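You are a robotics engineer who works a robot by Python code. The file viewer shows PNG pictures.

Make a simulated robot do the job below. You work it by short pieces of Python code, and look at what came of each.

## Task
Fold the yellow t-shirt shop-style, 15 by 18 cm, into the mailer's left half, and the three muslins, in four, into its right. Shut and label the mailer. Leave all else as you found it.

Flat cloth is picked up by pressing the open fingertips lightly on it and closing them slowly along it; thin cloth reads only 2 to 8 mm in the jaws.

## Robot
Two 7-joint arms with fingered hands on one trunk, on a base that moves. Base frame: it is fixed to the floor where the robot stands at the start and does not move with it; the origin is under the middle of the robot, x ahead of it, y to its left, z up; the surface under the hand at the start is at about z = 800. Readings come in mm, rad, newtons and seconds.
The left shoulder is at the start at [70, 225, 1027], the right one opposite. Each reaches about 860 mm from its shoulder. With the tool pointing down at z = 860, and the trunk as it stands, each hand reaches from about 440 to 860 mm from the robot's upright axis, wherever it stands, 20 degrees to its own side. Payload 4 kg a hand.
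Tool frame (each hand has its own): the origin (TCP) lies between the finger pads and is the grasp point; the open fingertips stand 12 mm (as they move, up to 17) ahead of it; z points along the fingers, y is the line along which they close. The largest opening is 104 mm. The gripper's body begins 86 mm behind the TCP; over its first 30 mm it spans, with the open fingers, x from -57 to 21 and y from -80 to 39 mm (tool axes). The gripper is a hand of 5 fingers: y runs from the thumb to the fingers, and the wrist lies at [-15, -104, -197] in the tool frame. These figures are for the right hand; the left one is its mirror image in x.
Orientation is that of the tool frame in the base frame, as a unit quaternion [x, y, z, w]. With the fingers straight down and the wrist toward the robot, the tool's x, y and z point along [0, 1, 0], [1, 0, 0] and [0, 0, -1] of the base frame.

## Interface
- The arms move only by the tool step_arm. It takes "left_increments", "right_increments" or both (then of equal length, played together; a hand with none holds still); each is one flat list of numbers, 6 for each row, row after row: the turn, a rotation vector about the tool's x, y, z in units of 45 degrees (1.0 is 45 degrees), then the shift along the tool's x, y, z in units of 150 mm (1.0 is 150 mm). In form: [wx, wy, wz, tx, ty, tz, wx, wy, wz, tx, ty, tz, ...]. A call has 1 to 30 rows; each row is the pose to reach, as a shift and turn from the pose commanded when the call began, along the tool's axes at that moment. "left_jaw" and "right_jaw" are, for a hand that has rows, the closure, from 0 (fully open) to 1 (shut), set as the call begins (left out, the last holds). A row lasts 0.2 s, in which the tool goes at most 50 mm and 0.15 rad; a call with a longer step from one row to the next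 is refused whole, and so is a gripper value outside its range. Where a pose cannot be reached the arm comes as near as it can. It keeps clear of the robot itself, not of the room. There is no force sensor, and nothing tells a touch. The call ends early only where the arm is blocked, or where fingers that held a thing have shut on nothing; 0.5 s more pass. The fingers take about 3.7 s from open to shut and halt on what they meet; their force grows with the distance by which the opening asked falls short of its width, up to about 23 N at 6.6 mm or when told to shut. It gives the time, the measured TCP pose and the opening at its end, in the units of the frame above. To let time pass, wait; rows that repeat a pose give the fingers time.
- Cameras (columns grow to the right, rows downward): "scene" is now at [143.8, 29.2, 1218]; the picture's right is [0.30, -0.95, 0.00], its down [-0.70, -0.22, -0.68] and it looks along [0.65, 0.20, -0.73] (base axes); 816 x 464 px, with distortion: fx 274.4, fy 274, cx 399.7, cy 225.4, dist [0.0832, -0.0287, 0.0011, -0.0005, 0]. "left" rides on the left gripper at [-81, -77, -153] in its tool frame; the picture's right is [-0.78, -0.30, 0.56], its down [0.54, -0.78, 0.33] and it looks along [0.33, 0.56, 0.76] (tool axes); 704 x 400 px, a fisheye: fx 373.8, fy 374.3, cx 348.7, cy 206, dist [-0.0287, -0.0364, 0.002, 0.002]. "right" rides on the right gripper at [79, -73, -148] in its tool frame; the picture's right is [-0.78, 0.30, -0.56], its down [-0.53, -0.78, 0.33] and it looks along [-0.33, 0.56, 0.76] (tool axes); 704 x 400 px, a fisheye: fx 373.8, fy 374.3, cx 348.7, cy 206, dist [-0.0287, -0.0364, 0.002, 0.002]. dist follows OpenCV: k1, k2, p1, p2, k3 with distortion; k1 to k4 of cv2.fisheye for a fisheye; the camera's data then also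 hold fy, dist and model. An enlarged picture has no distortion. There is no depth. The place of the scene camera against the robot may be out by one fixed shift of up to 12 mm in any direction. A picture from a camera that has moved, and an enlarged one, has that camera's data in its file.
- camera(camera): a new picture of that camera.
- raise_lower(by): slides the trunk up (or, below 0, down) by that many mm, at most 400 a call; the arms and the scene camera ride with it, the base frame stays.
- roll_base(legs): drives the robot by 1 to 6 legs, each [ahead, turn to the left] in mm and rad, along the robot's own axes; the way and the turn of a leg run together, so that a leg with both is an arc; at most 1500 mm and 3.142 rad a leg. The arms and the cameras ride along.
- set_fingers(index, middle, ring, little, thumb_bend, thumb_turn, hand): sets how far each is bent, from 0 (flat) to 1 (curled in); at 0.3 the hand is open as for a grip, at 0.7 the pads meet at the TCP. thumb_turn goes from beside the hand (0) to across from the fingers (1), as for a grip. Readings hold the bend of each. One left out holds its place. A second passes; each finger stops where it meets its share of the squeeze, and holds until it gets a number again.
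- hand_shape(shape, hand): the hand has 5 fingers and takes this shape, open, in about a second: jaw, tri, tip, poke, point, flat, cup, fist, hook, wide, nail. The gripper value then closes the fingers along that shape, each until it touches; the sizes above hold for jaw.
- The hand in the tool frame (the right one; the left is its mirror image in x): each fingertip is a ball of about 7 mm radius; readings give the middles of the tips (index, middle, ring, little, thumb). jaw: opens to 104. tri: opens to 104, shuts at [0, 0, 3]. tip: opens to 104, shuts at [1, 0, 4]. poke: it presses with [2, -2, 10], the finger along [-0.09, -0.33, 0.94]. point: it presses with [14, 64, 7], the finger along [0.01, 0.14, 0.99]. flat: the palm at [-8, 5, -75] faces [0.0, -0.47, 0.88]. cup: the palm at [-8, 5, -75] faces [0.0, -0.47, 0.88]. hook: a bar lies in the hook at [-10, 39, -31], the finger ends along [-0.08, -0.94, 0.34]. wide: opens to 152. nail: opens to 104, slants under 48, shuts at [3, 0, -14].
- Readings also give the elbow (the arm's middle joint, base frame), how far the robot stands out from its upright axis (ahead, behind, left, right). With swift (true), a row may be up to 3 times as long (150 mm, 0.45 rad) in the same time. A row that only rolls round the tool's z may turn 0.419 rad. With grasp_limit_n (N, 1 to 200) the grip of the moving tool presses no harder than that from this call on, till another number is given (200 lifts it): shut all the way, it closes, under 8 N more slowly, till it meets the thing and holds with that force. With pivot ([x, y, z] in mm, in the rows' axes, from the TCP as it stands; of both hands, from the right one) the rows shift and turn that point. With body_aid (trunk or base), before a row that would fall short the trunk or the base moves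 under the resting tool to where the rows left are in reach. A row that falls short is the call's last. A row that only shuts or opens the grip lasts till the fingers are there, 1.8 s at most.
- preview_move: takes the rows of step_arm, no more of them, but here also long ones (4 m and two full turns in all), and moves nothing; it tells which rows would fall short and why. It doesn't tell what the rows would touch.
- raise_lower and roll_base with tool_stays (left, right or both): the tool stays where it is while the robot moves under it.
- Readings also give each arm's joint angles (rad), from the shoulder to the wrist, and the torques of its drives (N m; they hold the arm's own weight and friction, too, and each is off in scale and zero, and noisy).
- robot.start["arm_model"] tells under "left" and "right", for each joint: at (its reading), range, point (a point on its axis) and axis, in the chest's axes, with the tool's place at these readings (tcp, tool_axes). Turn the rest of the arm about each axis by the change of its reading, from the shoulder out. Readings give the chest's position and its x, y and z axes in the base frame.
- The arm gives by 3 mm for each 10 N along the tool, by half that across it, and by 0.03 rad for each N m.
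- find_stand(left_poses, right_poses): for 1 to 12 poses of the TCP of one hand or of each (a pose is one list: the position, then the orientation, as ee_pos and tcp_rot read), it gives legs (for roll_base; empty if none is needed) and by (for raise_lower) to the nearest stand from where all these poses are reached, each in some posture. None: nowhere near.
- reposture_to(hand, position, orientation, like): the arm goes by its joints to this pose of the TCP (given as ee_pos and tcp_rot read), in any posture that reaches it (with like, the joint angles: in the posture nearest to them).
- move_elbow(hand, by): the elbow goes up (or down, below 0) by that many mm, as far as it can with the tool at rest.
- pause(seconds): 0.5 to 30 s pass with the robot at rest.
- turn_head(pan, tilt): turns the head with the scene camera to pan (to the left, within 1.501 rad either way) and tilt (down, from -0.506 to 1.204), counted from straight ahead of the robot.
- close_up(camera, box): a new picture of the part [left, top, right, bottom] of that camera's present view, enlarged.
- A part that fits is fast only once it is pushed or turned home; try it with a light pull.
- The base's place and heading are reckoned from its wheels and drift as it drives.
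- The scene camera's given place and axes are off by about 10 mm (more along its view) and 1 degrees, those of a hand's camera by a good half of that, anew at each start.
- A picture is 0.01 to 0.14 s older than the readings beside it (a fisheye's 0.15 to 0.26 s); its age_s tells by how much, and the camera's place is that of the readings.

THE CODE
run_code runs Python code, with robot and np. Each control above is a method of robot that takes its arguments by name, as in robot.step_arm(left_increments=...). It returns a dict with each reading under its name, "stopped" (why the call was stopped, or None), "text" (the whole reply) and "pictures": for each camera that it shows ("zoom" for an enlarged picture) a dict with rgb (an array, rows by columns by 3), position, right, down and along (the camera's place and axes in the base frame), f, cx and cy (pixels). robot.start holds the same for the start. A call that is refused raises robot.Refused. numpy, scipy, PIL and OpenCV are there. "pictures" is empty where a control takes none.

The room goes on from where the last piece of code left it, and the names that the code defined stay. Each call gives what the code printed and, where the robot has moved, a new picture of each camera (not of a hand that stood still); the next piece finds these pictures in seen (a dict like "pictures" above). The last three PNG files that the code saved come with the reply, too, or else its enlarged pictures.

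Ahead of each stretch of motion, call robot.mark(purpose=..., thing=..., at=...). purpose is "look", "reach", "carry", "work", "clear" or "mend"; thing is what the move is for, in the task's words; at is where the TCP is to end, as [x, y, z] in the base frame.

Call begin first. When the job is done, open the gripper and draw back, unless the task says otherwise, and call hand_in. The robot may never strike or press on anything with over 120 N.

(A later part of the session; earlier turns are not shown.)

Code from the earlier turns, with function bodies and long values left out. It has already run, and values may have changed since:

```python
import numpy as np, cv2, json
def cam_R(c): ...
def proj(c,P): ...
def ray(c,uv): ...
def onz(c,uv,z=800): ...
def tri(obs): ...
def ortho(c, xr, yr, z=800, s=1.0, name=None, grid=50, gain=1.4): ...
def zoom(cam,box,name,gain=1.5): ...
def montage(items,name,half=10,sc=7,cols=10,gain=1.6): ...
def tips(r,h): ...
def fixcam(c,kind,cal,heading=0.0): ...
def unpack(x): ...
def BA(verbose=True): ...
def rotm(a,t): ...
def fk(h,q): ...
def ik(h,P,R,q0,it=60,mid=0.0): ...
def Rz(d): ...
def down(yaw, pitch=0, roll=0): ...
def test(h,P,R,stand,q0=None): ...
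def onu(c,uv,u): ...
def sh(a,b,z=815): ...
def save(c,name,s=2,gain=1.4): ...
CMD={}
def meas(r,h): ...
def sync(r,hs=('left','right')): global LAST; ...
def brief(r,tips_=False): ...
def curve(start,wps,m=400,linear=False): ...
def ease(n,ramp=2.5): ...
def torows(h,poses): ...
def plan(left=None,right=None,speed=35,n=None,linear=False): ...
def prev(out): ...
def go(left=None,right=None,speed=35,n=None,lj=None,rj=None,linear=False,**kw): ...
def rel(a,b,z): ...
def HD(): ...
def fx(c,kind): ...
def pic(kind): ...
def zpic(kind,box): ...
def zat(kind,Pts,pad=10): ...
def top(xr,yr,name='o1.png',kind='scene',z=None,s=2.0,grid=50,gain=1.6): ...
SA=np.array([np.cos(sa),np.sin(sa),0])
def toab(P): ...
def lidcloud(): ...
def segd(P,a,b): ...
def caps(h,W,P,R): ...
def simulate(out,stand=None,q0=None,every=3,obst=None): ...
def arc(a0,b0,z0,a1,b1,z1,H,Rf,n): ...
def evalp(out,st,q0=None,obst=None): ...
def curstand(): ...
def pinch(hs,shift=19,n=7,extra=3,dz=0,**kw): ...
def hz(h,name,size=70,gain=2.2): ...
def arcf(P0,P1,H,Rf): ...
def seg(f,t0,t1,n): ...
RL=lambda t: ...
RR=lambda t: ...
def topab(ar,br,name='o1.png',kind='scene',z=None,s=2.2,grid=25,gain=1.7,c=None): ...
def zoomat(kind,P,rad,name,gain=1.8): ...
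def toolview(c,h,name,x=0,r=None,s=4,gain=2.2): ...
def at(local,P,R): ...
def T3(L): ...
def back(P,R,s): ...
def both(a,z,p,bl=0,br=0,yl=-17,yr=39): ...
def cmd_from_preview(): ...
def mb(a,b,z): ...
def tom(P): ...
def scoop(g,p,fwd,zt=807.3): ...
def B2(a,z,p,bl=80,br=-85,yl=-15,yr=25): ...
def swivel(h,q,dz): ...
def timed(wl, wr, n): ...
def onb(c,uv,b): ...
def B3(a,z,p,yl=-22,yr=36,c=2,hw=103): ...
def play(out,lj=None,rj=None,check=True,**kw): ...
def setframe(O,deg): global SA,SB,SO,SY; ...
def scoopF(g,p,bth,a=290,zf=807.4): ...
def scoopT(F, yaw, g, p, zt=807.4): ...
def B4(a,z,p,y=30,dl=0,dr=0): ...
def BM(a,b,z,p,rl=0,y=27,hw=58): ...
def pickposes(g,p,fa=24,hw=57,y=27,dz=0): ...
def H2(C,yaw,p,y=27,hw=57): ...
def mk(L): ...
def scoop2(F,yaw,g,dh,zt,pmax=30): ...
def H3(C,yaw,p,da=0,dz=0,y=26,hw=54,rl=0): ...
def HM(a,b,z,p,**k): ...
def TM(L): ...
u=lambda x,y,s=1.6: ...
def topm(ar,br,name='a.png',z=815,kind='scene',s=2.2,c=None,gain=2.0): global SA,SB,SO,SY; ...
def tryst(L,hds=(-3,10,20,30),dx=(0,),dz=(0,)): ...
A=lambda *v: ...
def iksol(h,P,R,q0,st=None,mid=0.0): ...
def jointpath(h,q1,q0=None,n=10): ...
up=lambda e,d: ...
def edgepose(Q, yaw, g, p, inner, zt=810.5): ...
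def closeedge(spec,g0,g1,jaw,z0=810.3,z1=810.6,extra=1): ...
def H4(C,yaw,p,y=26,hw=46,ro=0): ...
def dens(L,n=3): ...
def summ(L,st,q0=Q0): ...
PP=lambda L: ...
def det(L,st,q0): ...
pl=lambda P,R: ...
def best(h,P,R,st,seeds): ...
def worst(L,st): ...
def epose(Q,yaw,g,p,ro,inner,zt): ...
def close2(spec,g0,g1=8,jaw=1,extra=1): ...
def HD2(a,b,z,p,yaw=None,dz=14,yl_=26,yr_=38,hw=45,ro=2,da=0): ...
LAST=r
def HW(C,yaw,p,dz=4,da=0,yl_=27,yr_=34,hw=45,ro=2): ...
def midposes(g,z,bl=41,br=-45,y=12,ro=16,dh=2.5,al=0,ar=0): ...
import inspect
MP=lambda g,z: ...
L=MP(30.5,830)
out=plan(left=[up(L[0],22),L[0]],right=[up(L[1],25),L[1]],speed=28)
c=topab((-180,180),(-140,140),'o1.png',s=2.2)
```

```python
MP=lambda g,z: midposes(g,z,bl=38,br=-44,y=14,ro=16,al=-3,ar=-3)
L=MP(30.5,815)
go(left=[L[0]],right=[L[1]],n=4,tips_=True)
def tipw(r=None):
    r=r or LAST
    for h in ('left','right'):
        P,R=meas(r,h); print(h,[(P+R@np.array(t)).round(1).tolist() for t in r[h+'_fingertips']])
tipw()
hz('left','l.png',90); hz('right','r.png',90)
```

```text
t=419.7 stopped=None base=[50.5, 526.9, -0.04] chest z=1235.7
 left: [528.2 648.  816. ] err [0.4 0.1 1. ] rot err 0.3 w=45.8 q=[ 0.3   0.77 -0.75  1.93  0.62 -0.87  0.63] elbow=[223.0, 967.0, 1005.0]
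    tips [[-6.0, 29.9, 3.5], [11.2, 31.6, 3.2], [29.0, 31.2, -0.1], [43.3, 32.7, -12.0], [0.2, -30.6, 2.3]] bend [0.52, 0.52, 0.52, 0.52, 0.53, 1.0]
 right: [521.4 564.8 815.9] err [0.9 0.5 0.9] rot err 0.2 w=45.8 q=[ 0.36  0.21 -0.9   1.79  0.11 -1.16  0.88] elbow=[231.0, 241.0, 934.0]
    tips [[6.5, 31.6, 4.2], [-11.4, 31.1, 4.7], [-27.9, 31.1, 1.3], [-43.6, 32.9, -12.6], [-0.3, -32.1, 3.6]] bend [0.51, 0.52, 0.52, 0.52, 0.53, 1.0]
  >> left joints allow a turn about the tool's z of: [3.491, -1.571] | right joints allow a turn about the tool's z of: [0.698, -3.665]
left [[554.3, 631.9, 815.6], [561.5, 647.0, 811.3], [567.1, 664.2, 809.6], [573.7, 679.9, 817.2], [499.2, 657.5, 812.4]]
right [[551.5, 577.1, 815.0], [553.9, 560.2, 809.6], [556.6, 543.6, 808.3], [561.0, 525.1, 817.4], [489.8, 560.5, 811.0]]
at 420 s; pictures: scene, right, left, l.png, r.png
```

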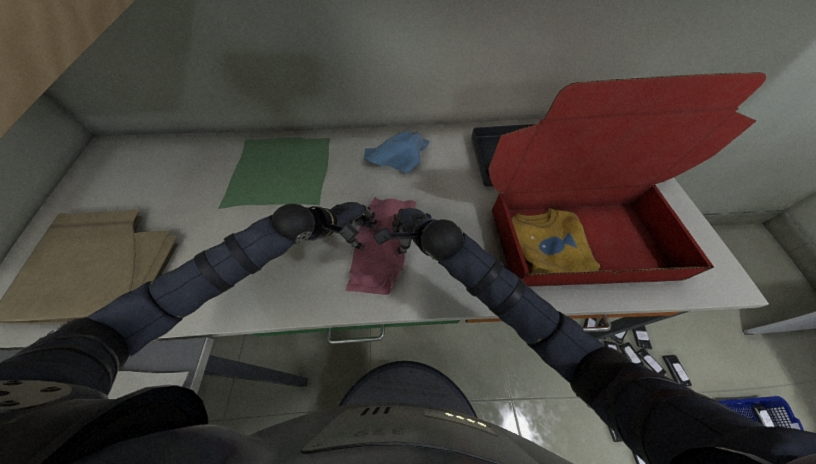

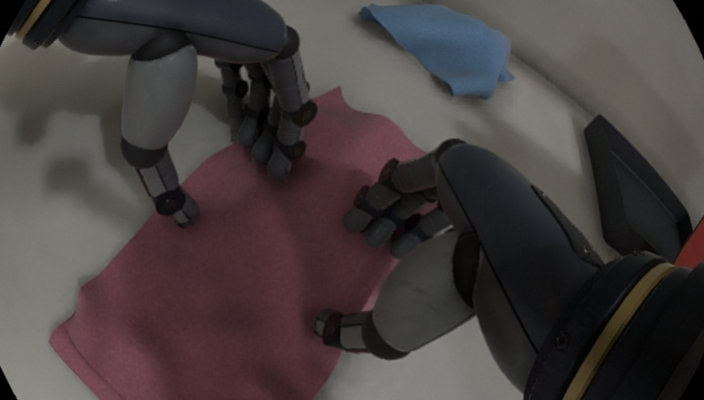

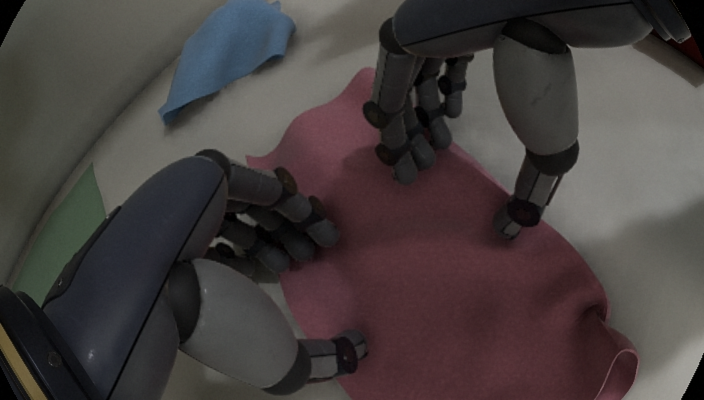

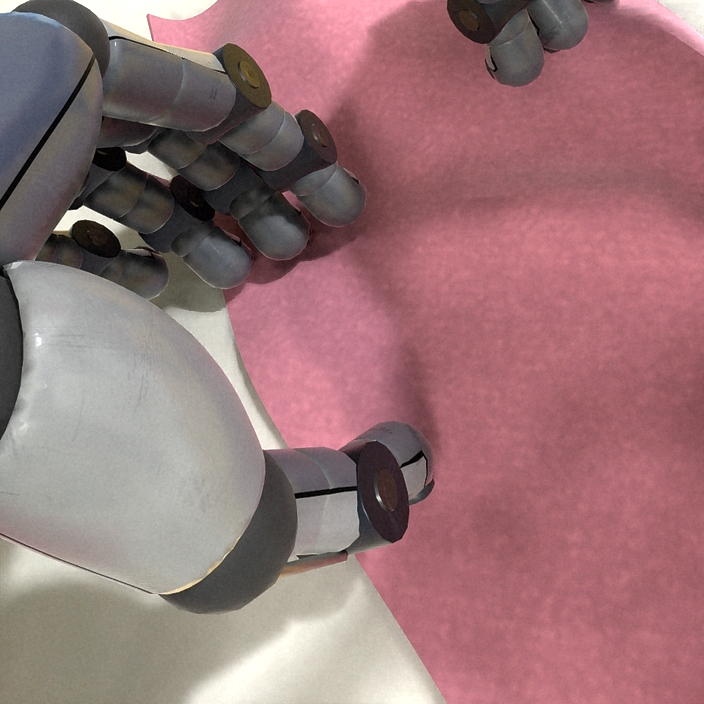

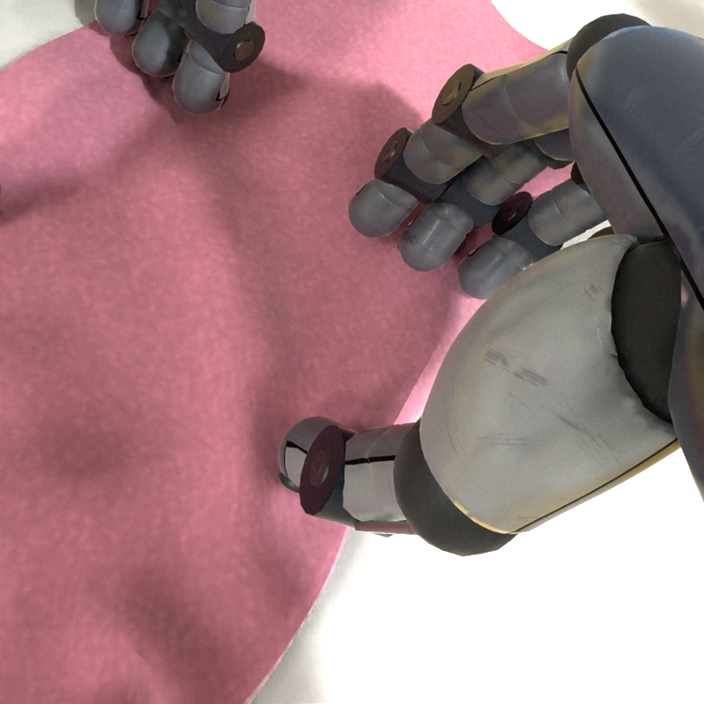

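```python
MP=lambda g,z: midposes(g,z,bl=38,br=-44,y=14,ro=16,dh=-0.3,al=-3,ar=-3)
L=MP(30.5,813.0)
go(left=[L[0]],right=[L[1]],n=2,tips_=True); tipw()
hz('left','l.png',90); hz('right','r.png',90)
```

```text
t=420.7 stopped=None base=[50.5, 526.9, -0.04] chest z=1235.7
 left: [528.8 648.5 816.1] err [0.8 0.6 3.1] rot err 1.0 w=47.2 q=[ 0.33  0.77 -0.76  1.92  0.66 -0.9   0.62] elbow=[229.0, 965.0, 1007.0]
    tips [[-6.0, 29.9, 3.5], [11.2, 31.6, 3.2], [27.0, 30.9, 0.5], [43.3, 32.7, -12.0], [0.2, -30.6, 2.3]] bend [0.52, 0.52, 0.52, 0.52, 0.51, 1.0]
 right: [521.2 565.3 816.3] err [0.5 1.  3.3] rot err 0.6 w=46.2 q=[ 0.38  0.2  -0.9   1.77  0.15 -1.2   0.87] elbow=[238.0, 245.0, 937.0]
    tips [[6.5, 31.6, 4.2], [-11.4, 31.1, 4.7], [-26.6, 31.3, 0.9], [-43.6, 32.9, -12.6], [-0.3, -32.1, 3.6]] bend [0.51, 0.52, 0.52, 0.52, 0.53, 1.0]
  >> left joints allow a turn about the tool's z of: [3.316, -2.443] | right joints allow a turn about the tool's z of: [0.698, -3.665]
left [[554.9, 632.4, 814.7], [562.0, 647.6, 810.3], [566.5, 662.9, 808.6], [574.3, 680.4, 816.2], [499.7, 658.0, 813.5]]
right [[551.2, 577.6, 814.1], [553.5, 560.6, 808.8], [556.1, 545.2, 808.4], [560.8, 525.7, 816.8], [489.4, 560.9, 812.7]]
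at 421 s; pictures: scene, l.png, r.png
```

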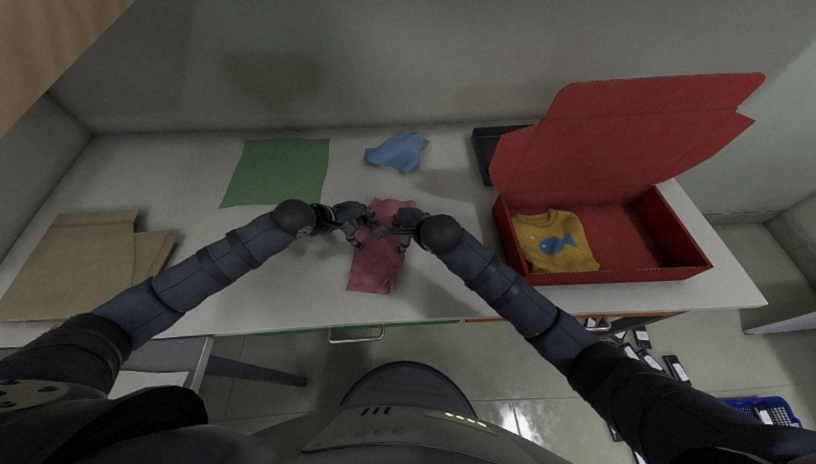

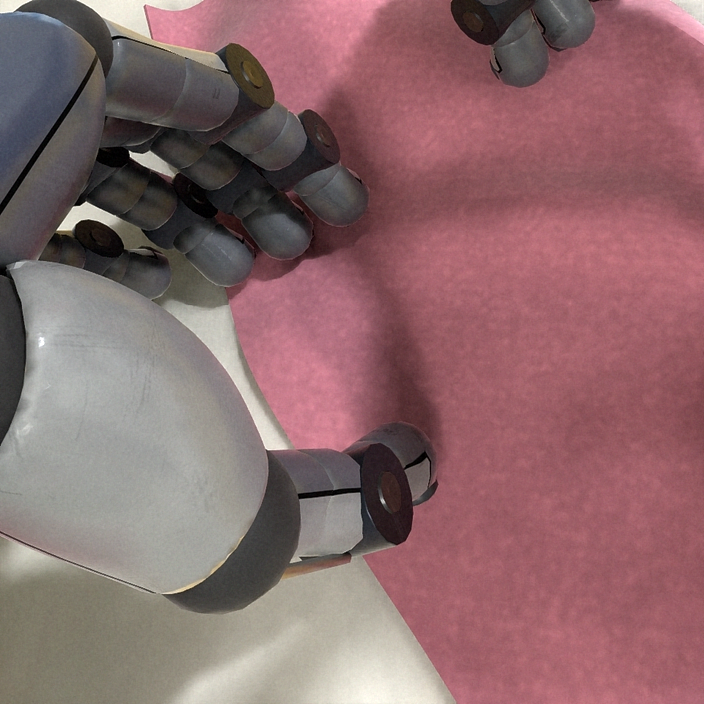

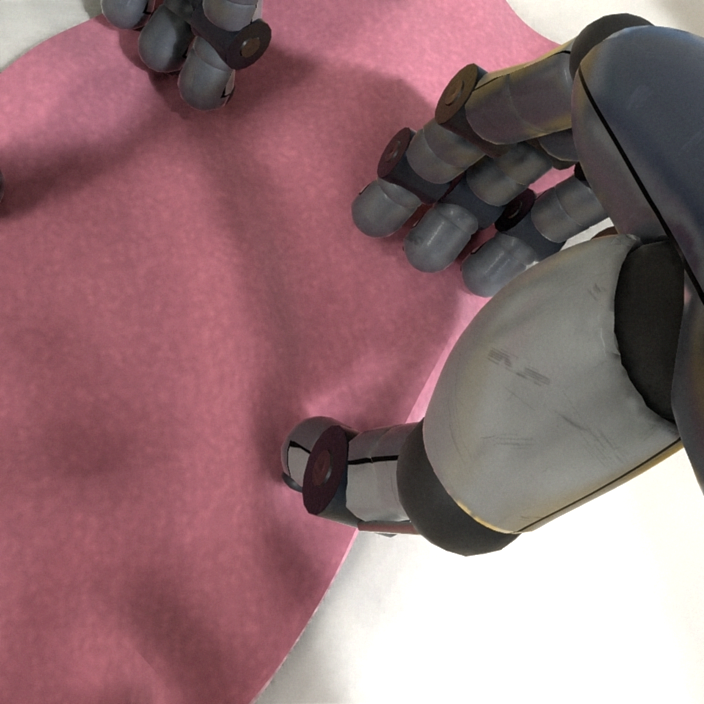

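```python
MP=lambda g,z: midposes(g,z,bl=38,br=-44,y=14,ro=16,dh=5.2*g/30.5,al=-3,ar=-3)
L=MP(30.5,814.0); L=[L[0],up(L[1],0.7)]
go(left=[up(L[0],-0.3)],right=[L[1]],n=2,tips_=True); tipw()
```

```text
t=421.6 stopped=None base=[50.5, 526.9, -0.04] chest z=1235.6
 left: [527.3 648.6 815.9] err [-0.4  0.6  2.2] rot err 0.1 w=46.5 q=[ 0.27  0.78 -0.74  1.94  0.59 -0.82  0.63] elbow=[215.0, 969.0, 1005.0]
    tips [[-6.0, 29.9, 3.5], [10.8, 31.5, 3.3], [28.0, 31.5, -0.4], [43.3, 32.7, -12.0], [0.2, -30.6, 2.3]] bend [0.52, 0.52, 0.52, 0.52, 0.51, 1.0]
 right: [519.7 564.  815.5] err [-0.7 -0.2  0.8] rot err 0.2 w=46.5 q=[ 0.33  0.22 -0.91  1.8   0.06 -1.12  0.89] elbow=[223.0, 238.0, 932.0]
    tips [[6.5, 31.6, 4.2], [-10.6, 29.7, 3.0], [-28.1, 31.1, -0.4], [-43.6, 32.9, -12.6], [0.8, -31.5, 3.3]] bend [0.51, 0.53, 0.52, 0.52, 0.53, 1.0]
  >> left joints allow a turn about the tool's z of: [3.491, -1.571] | right joints allow a turn about the tool's z of: [0.698, -3.84]
left [[553.4, 632.5, 816.7], [560.5, 647.2, 812.4], [566.4, 663.7, 811.2], [572.8, 680.5, 818.3], [498.5, 658.0, 811.1]]
right [[549.9, 576.2, 816.0], [550.9, 559.4, 812.3], [555.1, 542.1, 810.9], [559.1, 524.2, 818.5], [488.7, 560.8, 809.8]]
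at 422 s; pictures: scene, right, left
```

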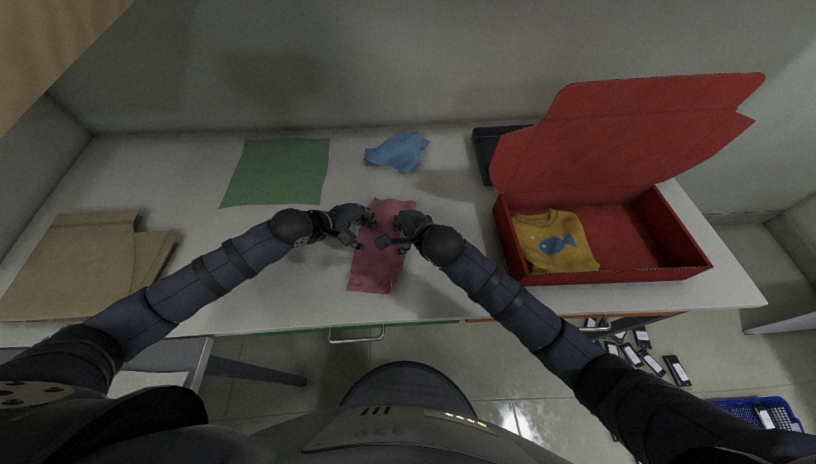

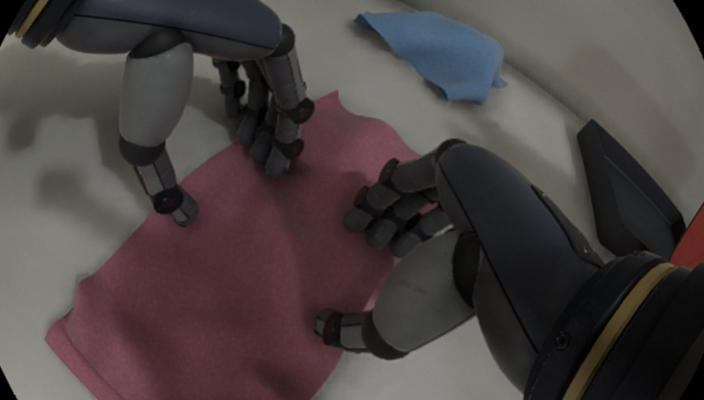

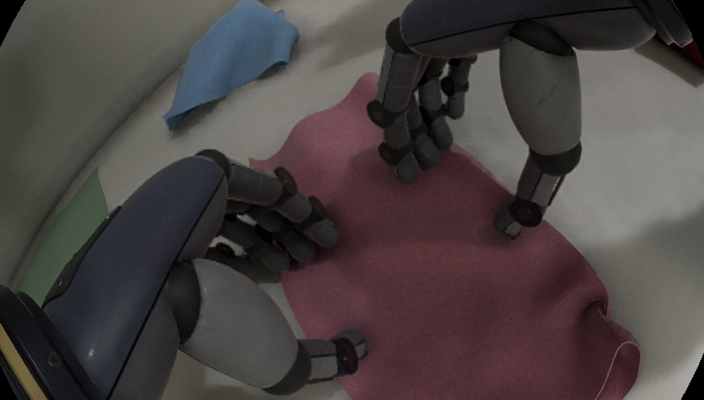

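```python
MP=lambda g,z: midposes(g,z,bl=38,br=-44,y=14,ro=16,dh=3.9*g/30.5,al=-3,ar=-3)
L=MP(30.5,813.0)
out={'left':[L[0]]*10,'right':[up(L[1],0.2)]*10}
robot.mark(purpose='reach',thing='pink muslin',at=[float(v) for v in L[0][0]])
play(out,lj=1,rj=1,tips_=True); tipw()
c=topab((-180,180),(-140,140),'o1.png',s=2.2)
hz('left','l.png',110); hz('right','r.png',110)
```

```text
t=424.1 stopped=None base=[50.5, 526.9, -0.04] chest z=1235.6
 left: [527.6 646.8 816.3] err [-0.2 -1.2  3.3] rot err 0.2 w=0.0 q=[ 0.28  0.78 -0.74  1.94  0.6  -0.84  0.63] elbow=[219.0, 967.0, 1005.0]
    tips [[-8.0, 5.7, 4.7], [9.9, 5.4, 3.9], [27.4, -0.2, 0.2], [43.0, 0.3, -12.6], [-1.0, -8.4, 3.6]] bend [0.68, 0.7, 0.72, 0.72, 0.7, 1.0]
 right: [520.7 565.5 816.2] err [0.3 1.2 3. ] rot err 0.3 w=0.0 q=[ 0.34  0.21 -0.9   1.79  0.08 -1.14  0.88] elbow=[227.0, 241.0, 933.0]
    tips [[5.1, 2.6, 3.5], [-10.0, 4.2, 3.9], [-26.2, -2.2, -0.4], [-43.6, 1.3, -11.7], [-0.5, -9.5, 4.9]] bend [0.69, 0.71, 0.73, 0.72, 0.7, 1.0]
  >> left joints allow a turn about the tool's z of: [3.491, -1.571] | right joints allow a turn about the tool's z of: [0.698, -3.84]
left [[530.2, 636.4, 814.4], [535.9, 652.9, 810.2], [536.5, 671.5, 808.6], [542.6, 689.0, 816.6], [519.2, 647.6, 812.6]]
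right [[522.5, 571.7, 814.4], [526.6, 557.8, 810.0], [523.0, 540.3, 809.2], [529.1, 521.1, 815.4], [511.5, 564.9, 810.7]]
at 424 s; pictures: scene, right, left, o1.png, l.png, r.png
```

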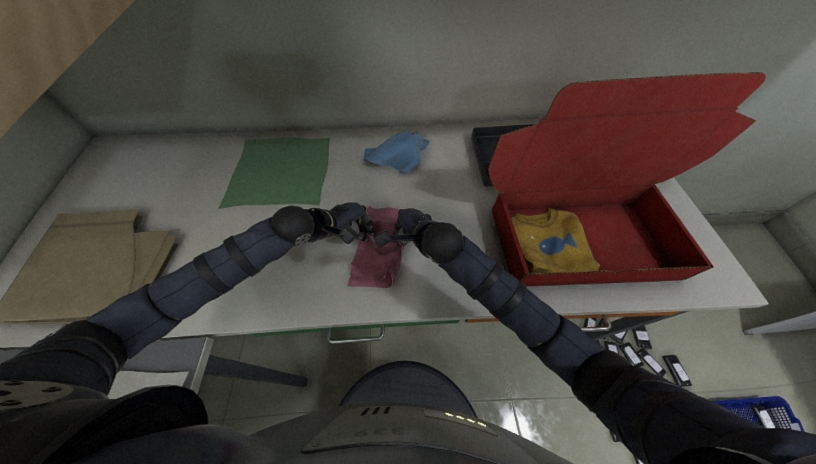

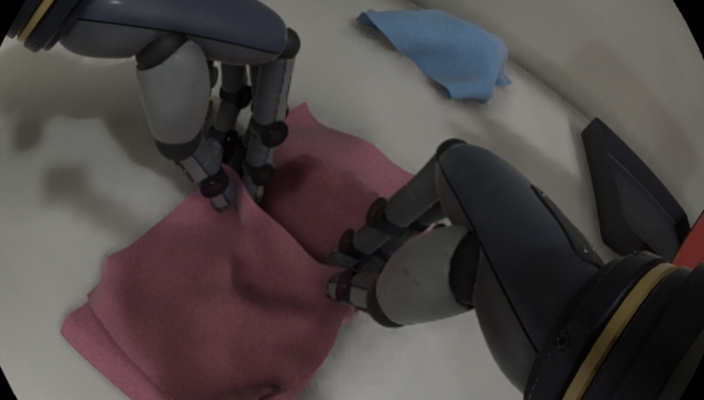

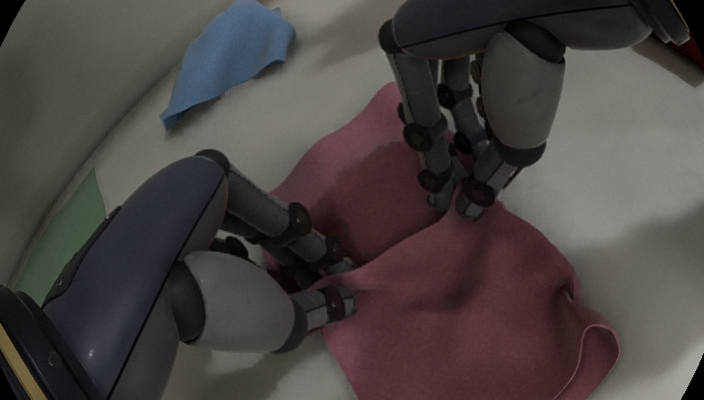

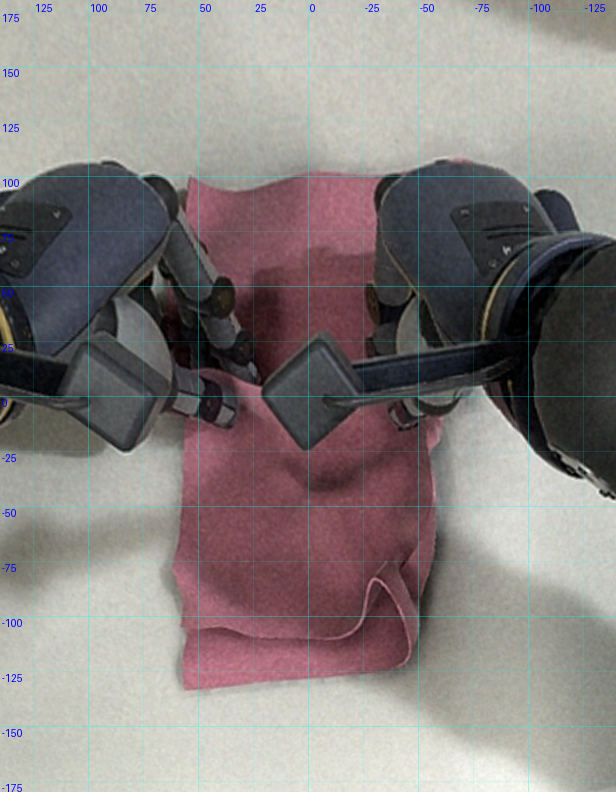

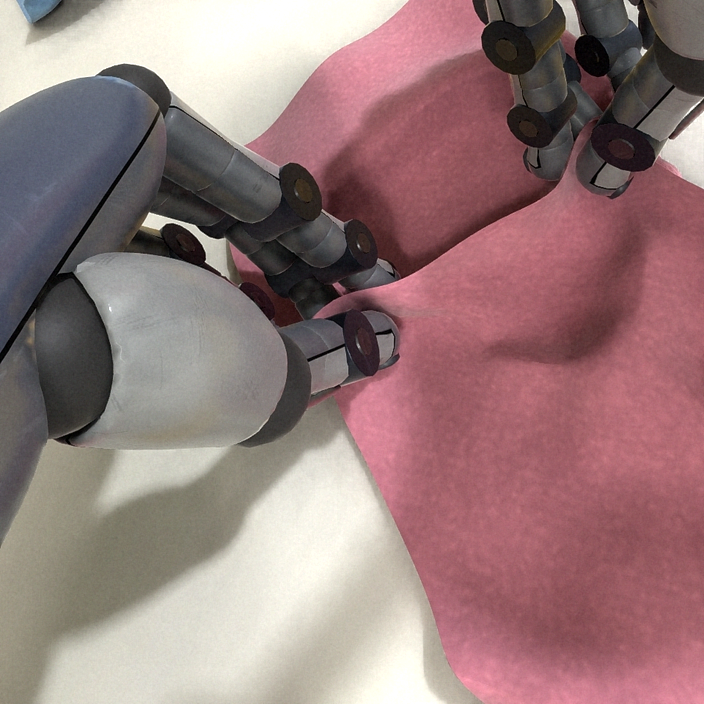

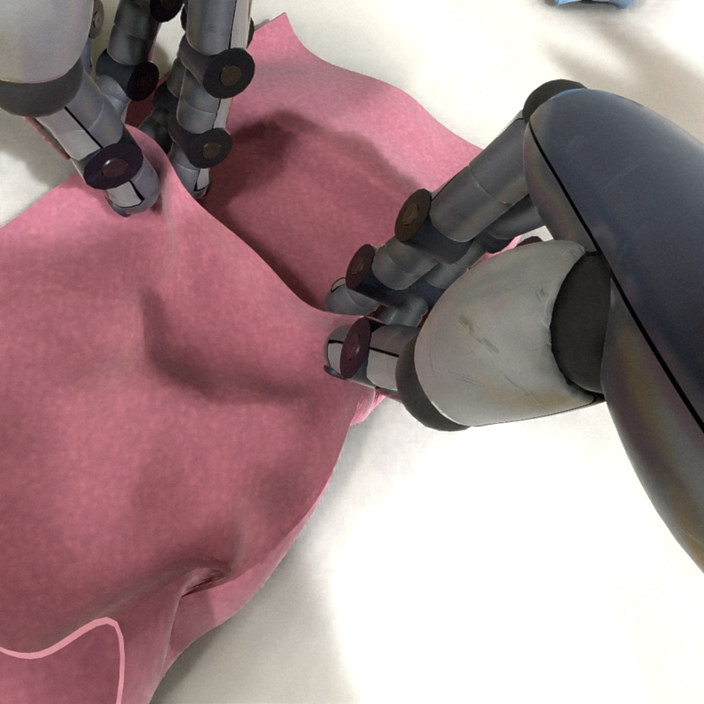

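```python
C0=sh(-1,-3,0)
def HP(z,y,ro,hw,p=4,da=0,yaw=None,C=None):
    yaw=SY if yaw is None else yaw
    C=(C0+SA*da) if C is None else np.array(C,float)
    return H4([C[0],C[1],z],yaw,p,y=y,hw=hw,ro=ro)
print([toab(CMD[h][0]) for h in ('left','right')])
W=[HP(835,14,15,42.5),HP(875,16,12,43.5)]
robot.mark(purpose='work',thing='pink muslin',at=[float(v) for v in W[-1][0][0]])
out=timed([w[0] for w in W],[w[1] for w in W],7)
print(evalp(out,curstand())[:2])
play(out,tips_=True)
c=topab((-180,180),(-140,140),'o1.png',s=2.2)
hz('left','l.png',150); hz('right','r.png',150)
```

```text
[array([-2.975, 39.016]), array([ -2.975, -45.016])]
({'left': [0, (0.44, 4), (144, 'upper-cab')], 'right': [0, (0.6, 2), (99, 'fore-lid')]}, (-7, 'cam-cam'))
t=426.1 stopped=None base=[50.5, 526.9, -0.04] chest z=1235.5
 left: [529.2 648.  875.3] err [-0.7 -1.3  0.3] rot err 0.4 w=0.0 q=[ 0.37  0.81 -0.72  2.08  0.64 -1.02  0.64] elbow=[237.0, 976.0, 1021.0]
    tips [[-8.0, 5.7, 4.7], [9.9, 5.4, 3.9], [27.4, -0.2, 0.2], [43.0, 0.3, -12.6], [-2.3, -7.7, 3.8]] bend [0.68, 0.7, 0.72, 0.72, 0.7, 1.0]
 right: [522.6 564.  875.4] err [0.3 1.4 0.4] rot err 0.1 w=0.0 q=[ 0.44  0.19 -0.91  1.91  0.12 -1.36  0.85] elbow=[257.0, 246.0, 945.0]
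    tips [[6.9, 5.1, 4.7], [-9.5, 4.4, 4.7], [-26.2, -2.2, -0.4], [-43.6, 1.3, -11.7], [0.4, -9.5, 3.7]] bend [0.68, 0.71, 0.73, 0.72, 0.7, 1.0]
  >> left joints allow a turn about the tool's z of: [3.665, -1.222] | right joints allow a turn about the tool's z of: [0.698, -3.84]
at 426 s; pictures: scene, right, left, o1.png, l.png, r.png
```

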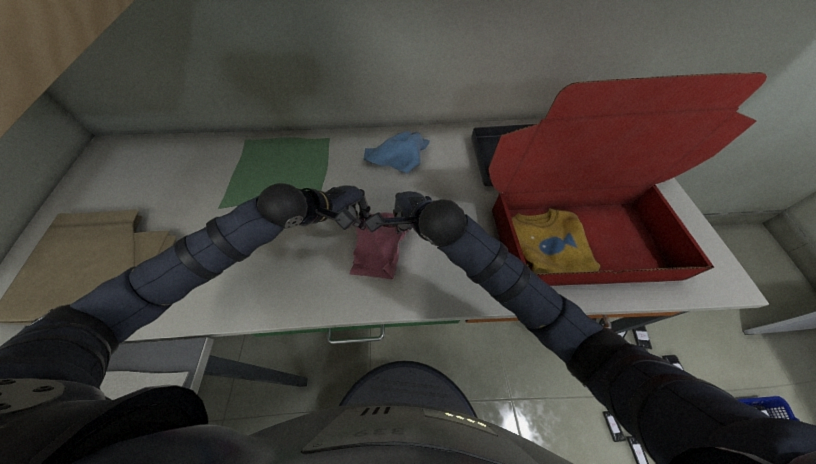

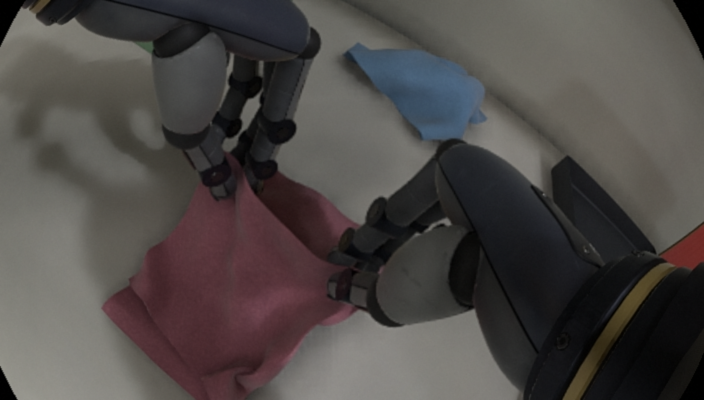

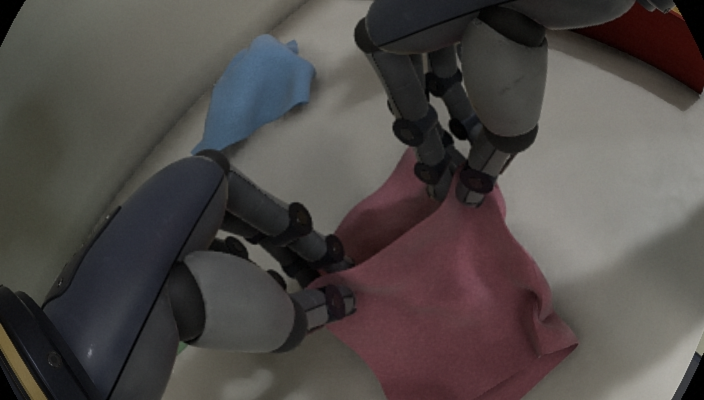

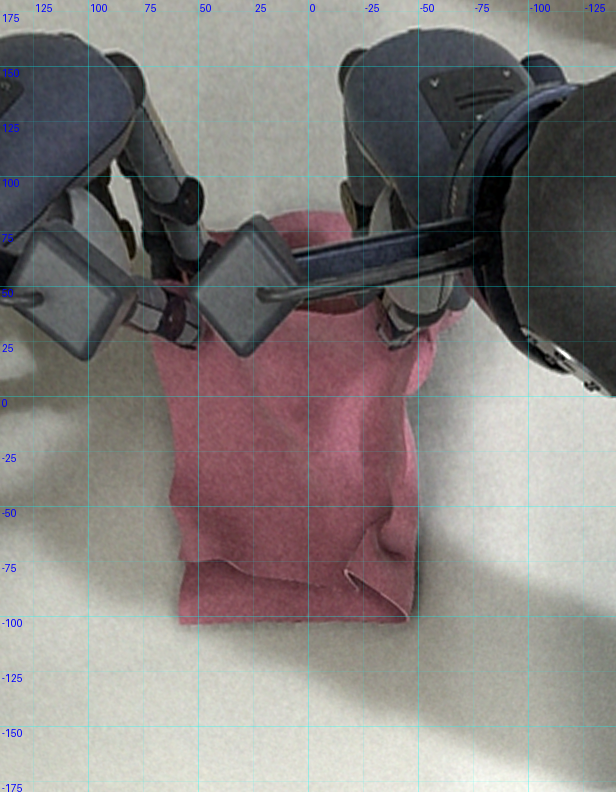

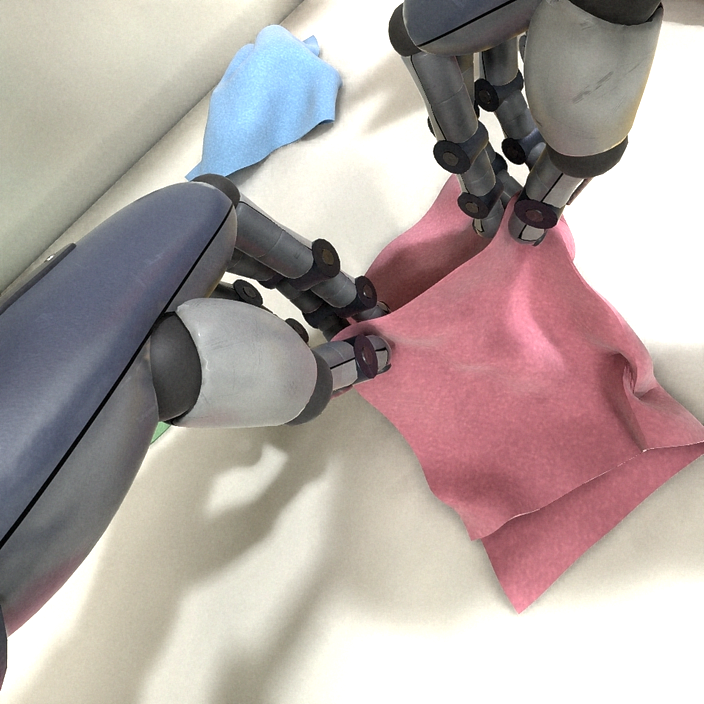

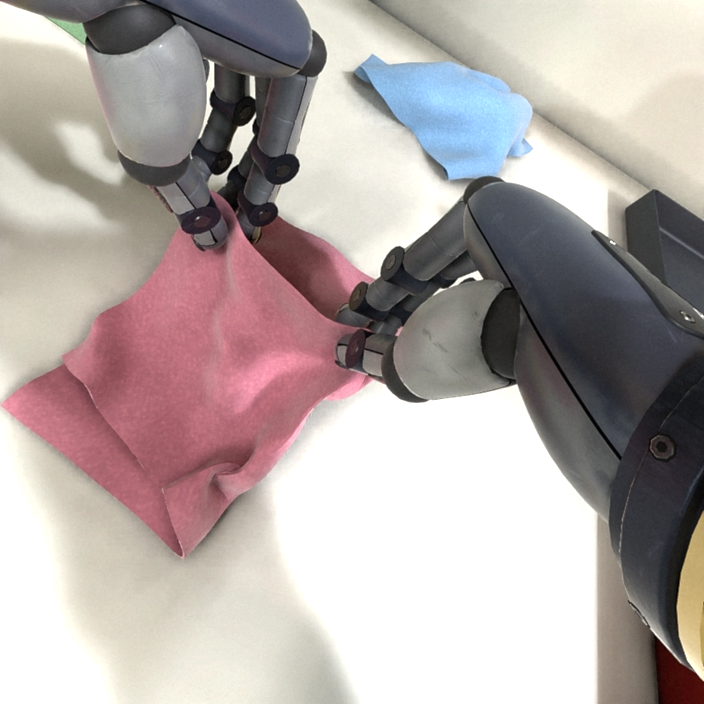

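```python
print(mb(107,-88,803), mb(190,-88,930), mb(50,-88,850))
W=[HP(930,21,8,43.5,p=10),HW([532,570,1005],-7,22,dz=2,yl_=25,yr_=28,hw=43.5,ro=4),HW([550,450,1030],-9,30,hw=43.5)]
out=timed([w[0] for w in W],[w[1] for w in W],16)
res,arms,q1=evalp(out,curstand()); print(res,arms,q1)
stB=(114,467,-33,1235.5)
for b in (-88,):
  for a0 in (164,180,190):
    Wb=dens([HD2(110,b,1030,30,dz=6,hw=43.5),HD2(a0,b,1000,35,dz=6,hw=43.5),HD2(a0,b,940,35,dz=6,hw=43.5),HD2(a0-40,b,905,30,dz=6,hw=43.5),HD2(90,b,870,20,dz=6,hw=43.5),HD2(52,b,852,14,dz=4,hw=43.5)],3)
    print(b,a0,evalp(mk(Wb),stB,q0=q1)[:2])
```

```text
[557.345  34.419 803.   ] [639.877  43.217 930.   ] [500.666  28.377 850.   ]
{'left': [0, (0.2, 4), (106, 'fore-cab')], 'right': [0, (0.17, 4), (61, 'fing-lid')]} (-6, 'cam-cam') {'left': array([ 0.631,  0.465, -0.848,  2.194,  0.292, -1.112,  0.613]), 'right': array([ 0.475,  0.8  , -0.67 ,  2.34 ,  0.384, -0.992,  0.674])}
-88 164 ({'left': [0, (0.2, 2), (22, 'fing-lid')], 'right': [0, (0.59, 4), (17, 'fing-lid')]}, (26, 'cam-cam'))
-88 180 ({'left': [0, (0.2, 2), (6, 'fing-lid')], 'right': [0, (0.43, 4), (5, 'fing-lid')]}, (26, 'cam-cam'))
-88 190 ({'left': [0, (0.2, 2), (-3, 'fing-lid')], 'right': [0, (0.29, 4), (-5, 'palm-lid')]}, (26, 'cam-cam'))
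at 426 s; pictures: none, as the robot has not moved
```

```python
robot.mark(purpose='carry',thing='pink muslin',at=[float(v) for v in W[-1][0][0]])
play(out,tips_=True)
C=(CMD['left'][0]+CMD['right'][0])/2
zoomat('scene',C-[0,0,60],130,'s.png',1.8)
hz('left','l.png',170); hz('right','r.png',170)
```

```text
t=429.6 stopped=None base=[50.5, 526.9, -0.04] chest z=1235.3
 left: [ 555.4  491.8 1031.6] err [-1.4 -1.2 -0.4] rot err 0.2 w=0.0 q=[ 0.62  0.45 -0.84  2.2   0.29 -1.12  0.6 ] elbow=[320.0, 872.9, 997.0]
    tips [[-8.9, 6.5, 4.4], [9.9, 5.4, 3.9], [27.4, -0.2, 0.2], [43.0, 0.3, -12.6], [-2.5, -7.2, 4.4]] bend [0.67, 0.7, 0.72, 0.72, 0.7, 1.0]
 right: [ 542.7  409.1 1028.3] err [-0.5  2.1  0.3] rot err 0.1 w=0.0 q=[ 0.43  0.74 -0.61  2.34  0.39 -1.02  0.61] elbow=[218.0, 80.0, 1014.0]
    tips [[6.9, 5.1, 4.7], [-10.3, 3.7, 4.0], [-26.2, -2.2, -0.4], [-43.6, 1.3, -11.7], [1.9, -7.9, 3.7]] bend [0.67, 0.71, 0.73, 0.72, 0.7, 1.0]
  >> left joints allow a turn about the tool's z of: [4.189, -1.222] | right joints allow a turn about the tool's z of: [1.396, -5.061]
at 430 s; pictures: scene, right, left, s.png, l.png, r.png
```

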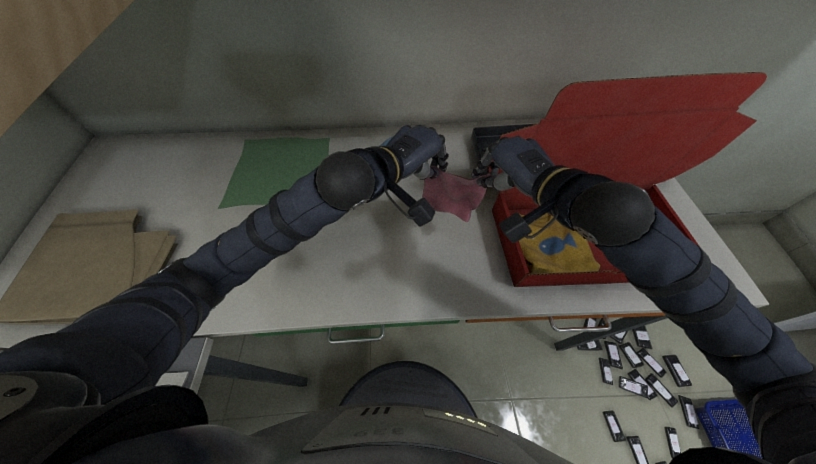

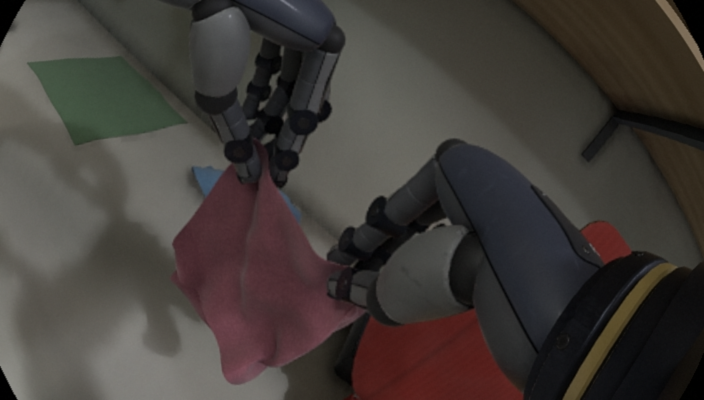

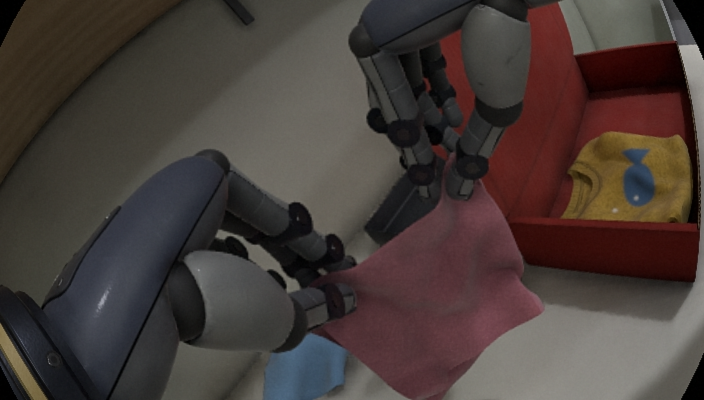

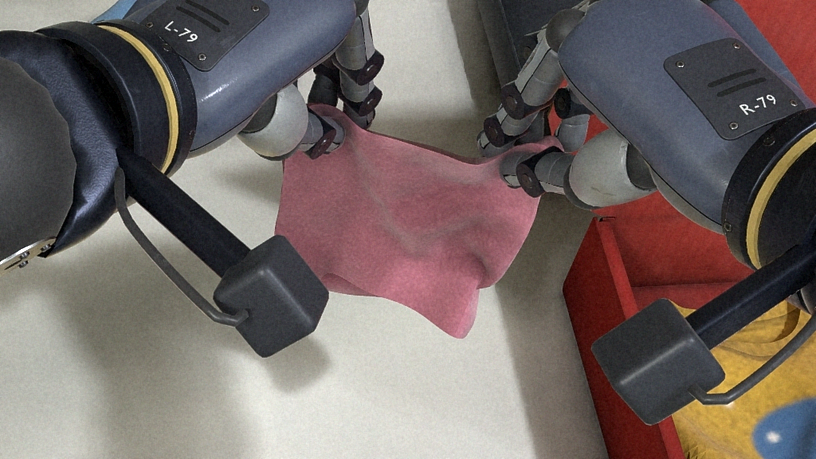

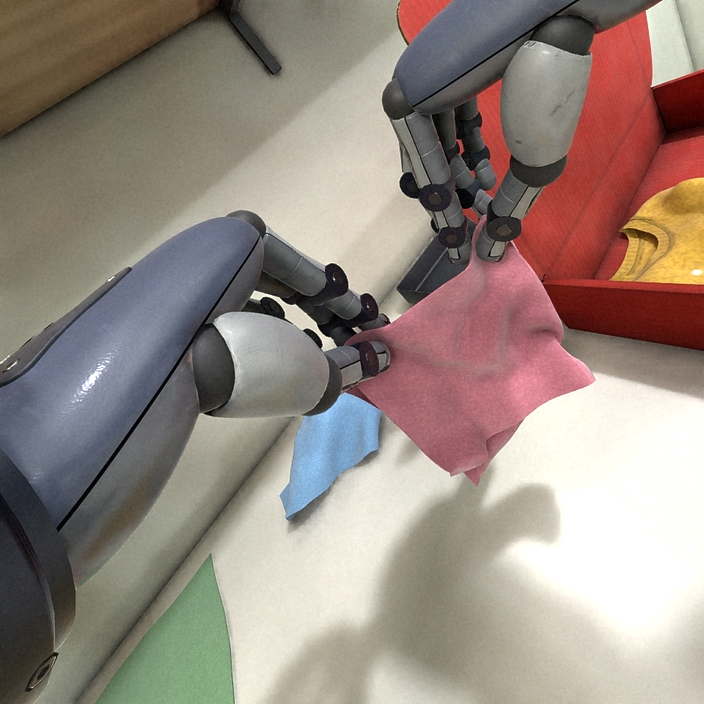

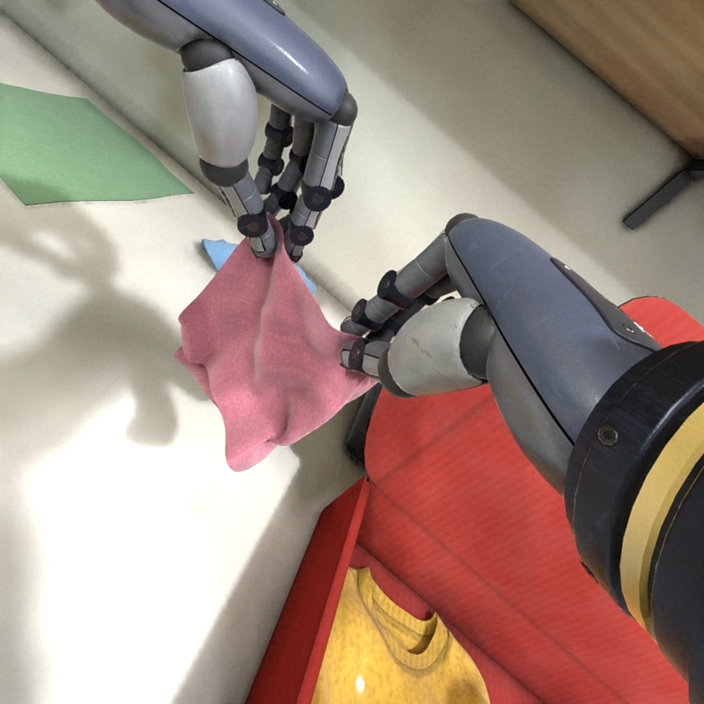

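```python
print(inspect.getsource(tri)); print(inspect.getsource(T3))
cl=pic('left'); cr=pic('right'); cs=pic('scene')
zl=hz('left','l.png',170); zr=hz('right','r.png',170)
C=(CMD['left'][0]+CMD['right'][0])/2
for nm,ul,ur in (('near right',(594,378),(233,469)),('near left bottom',(475,486),(175,355)),('near left top',(452,476),(179,320))):
    P=tri([zl,zr],[ul,ur]) if True else None
    print(nm,P)
print(C)
```

```text
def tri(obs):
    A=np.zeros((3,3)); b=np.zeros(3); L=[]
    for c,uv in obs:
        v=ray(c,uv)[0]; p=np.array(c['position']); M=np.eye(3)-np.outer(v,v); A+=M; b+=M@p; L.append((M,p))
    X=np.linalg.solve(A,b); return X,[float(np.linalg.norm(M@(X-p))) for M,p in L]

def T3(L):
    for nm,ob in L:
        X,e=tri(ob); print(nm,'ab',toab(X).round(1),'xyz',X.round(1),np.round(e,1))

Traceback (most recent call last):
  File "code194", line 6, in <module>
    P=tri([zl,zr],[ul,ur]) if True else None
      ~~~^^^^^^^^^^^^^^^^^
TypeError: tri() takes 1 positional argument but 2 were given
at 430 s; pictures: l.png, r.png
```

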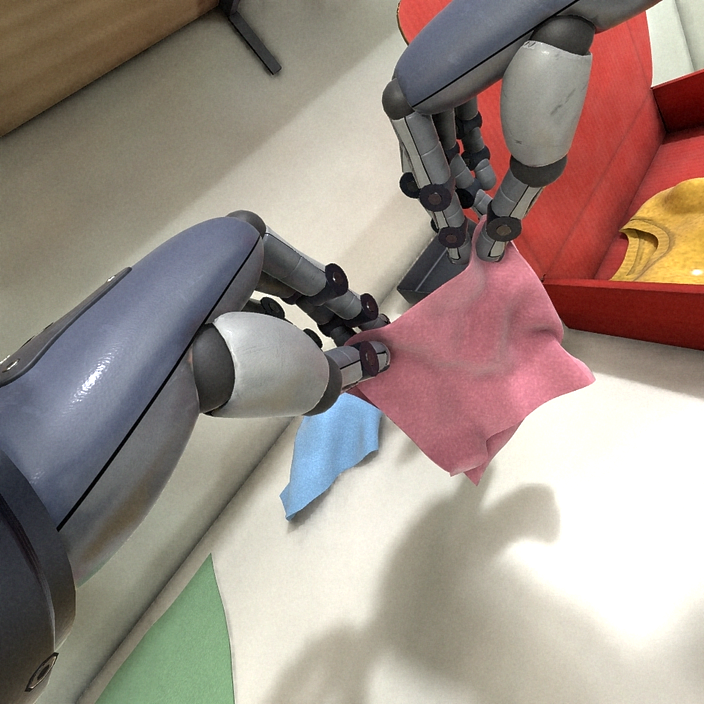

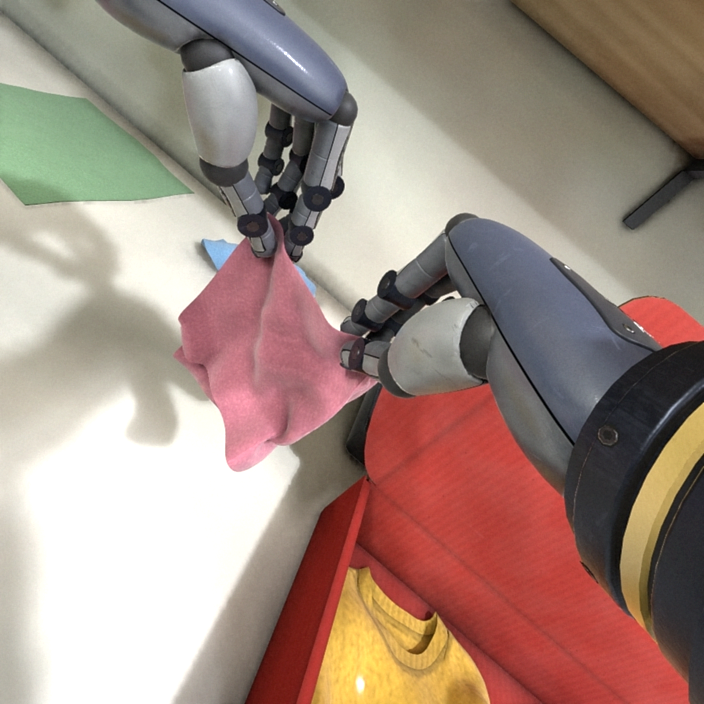

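```python
for nm,ul,ur in (('near right',(594,378),(233,469)),('near left bottom',(475,486),(175,355)),('near left top',(452,476),(179,320))):
    X,e=tri([(zl,ul),(zr,ur)]); print(nm,(Rz(9)@(X-C)).round(),np.round(e,1))
```

```text
near right [ -27.  -41. -115.] [0.4 0.4]
near left bottom [   2.   60. -139.] [1. 1.]
near left top [-14.  61. -94.] [1.5 1.5]
at 430 s; pictures: none, as the robot has not moved
```

```python
robot.mark(purpose='carry',thing='pink muslin',at=[float(v) for v in mb(40,-40,1030)])
r=robot.roll_base(legs=[[0,-0.87],[90,0.36]]); sync(r); brief(r)
print([tom(CMD[h][0]).round() for h in ('left','right')],curstand())
c=topm((-60,260),(-220,220),'o1.png',872,'scene',2.0,1.8)
```

```text
t=434.0 stopped=None base=[114.5, 467.2, -0.545] chest z=1235.2
 left: [ 541.7  194.  1031.3] err [0. 0. 0.] rot err 0.0 w=0.0 q=[ 0.62  0.46 -0.84  2.2   0.3  -1.12  0.6 ] elbow=[517.0, 642.0, 997.0]
 right: [ 490.8  127.3 1028.4] err [0. 0. 0.] rot err 0.0 w=0.0 q=[ 0.43  0.74 -0.61  2.34  0.4  -1.02  0.61] elbow=[47.0, -5.0, 1015.0]
[array([108.,  72.]), array([51., 11.])] (113.8, 469.5, np.float64(-31.11802801066465), 1235.2)
Traceback (most recent call last):
  File "code196", line 4, in <module>
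    c=topm((-60,260),(-220,220),'o1.png',872,'scene',2.0,1.8)
  File "code119", line 9, in topm
    try: topab(ar,br,name,kind=kind,z=z,s=s,gain=gain,c=c)
         ~~~~~^^^^^^^^^^^^^^^^^^^^^^^^^^^^^^^^^^^^^^^^^^^^
  File "code29", line 8, in topab
    P=SO+A[...,None]*SA+B[...,None]*SB+[0,0,z]; uv=proj(c,P).astype(np.float32)
                                                   ~~~~^^^^^
  File "code3", line 10, in proj
    q=(P-np.array(c['position']))@cam_R(c).T
                  ~^^^^^^^^^^^^
TypeError: 'float' object is not subscriptable
at 434 s; pictures: scene, right, left
```

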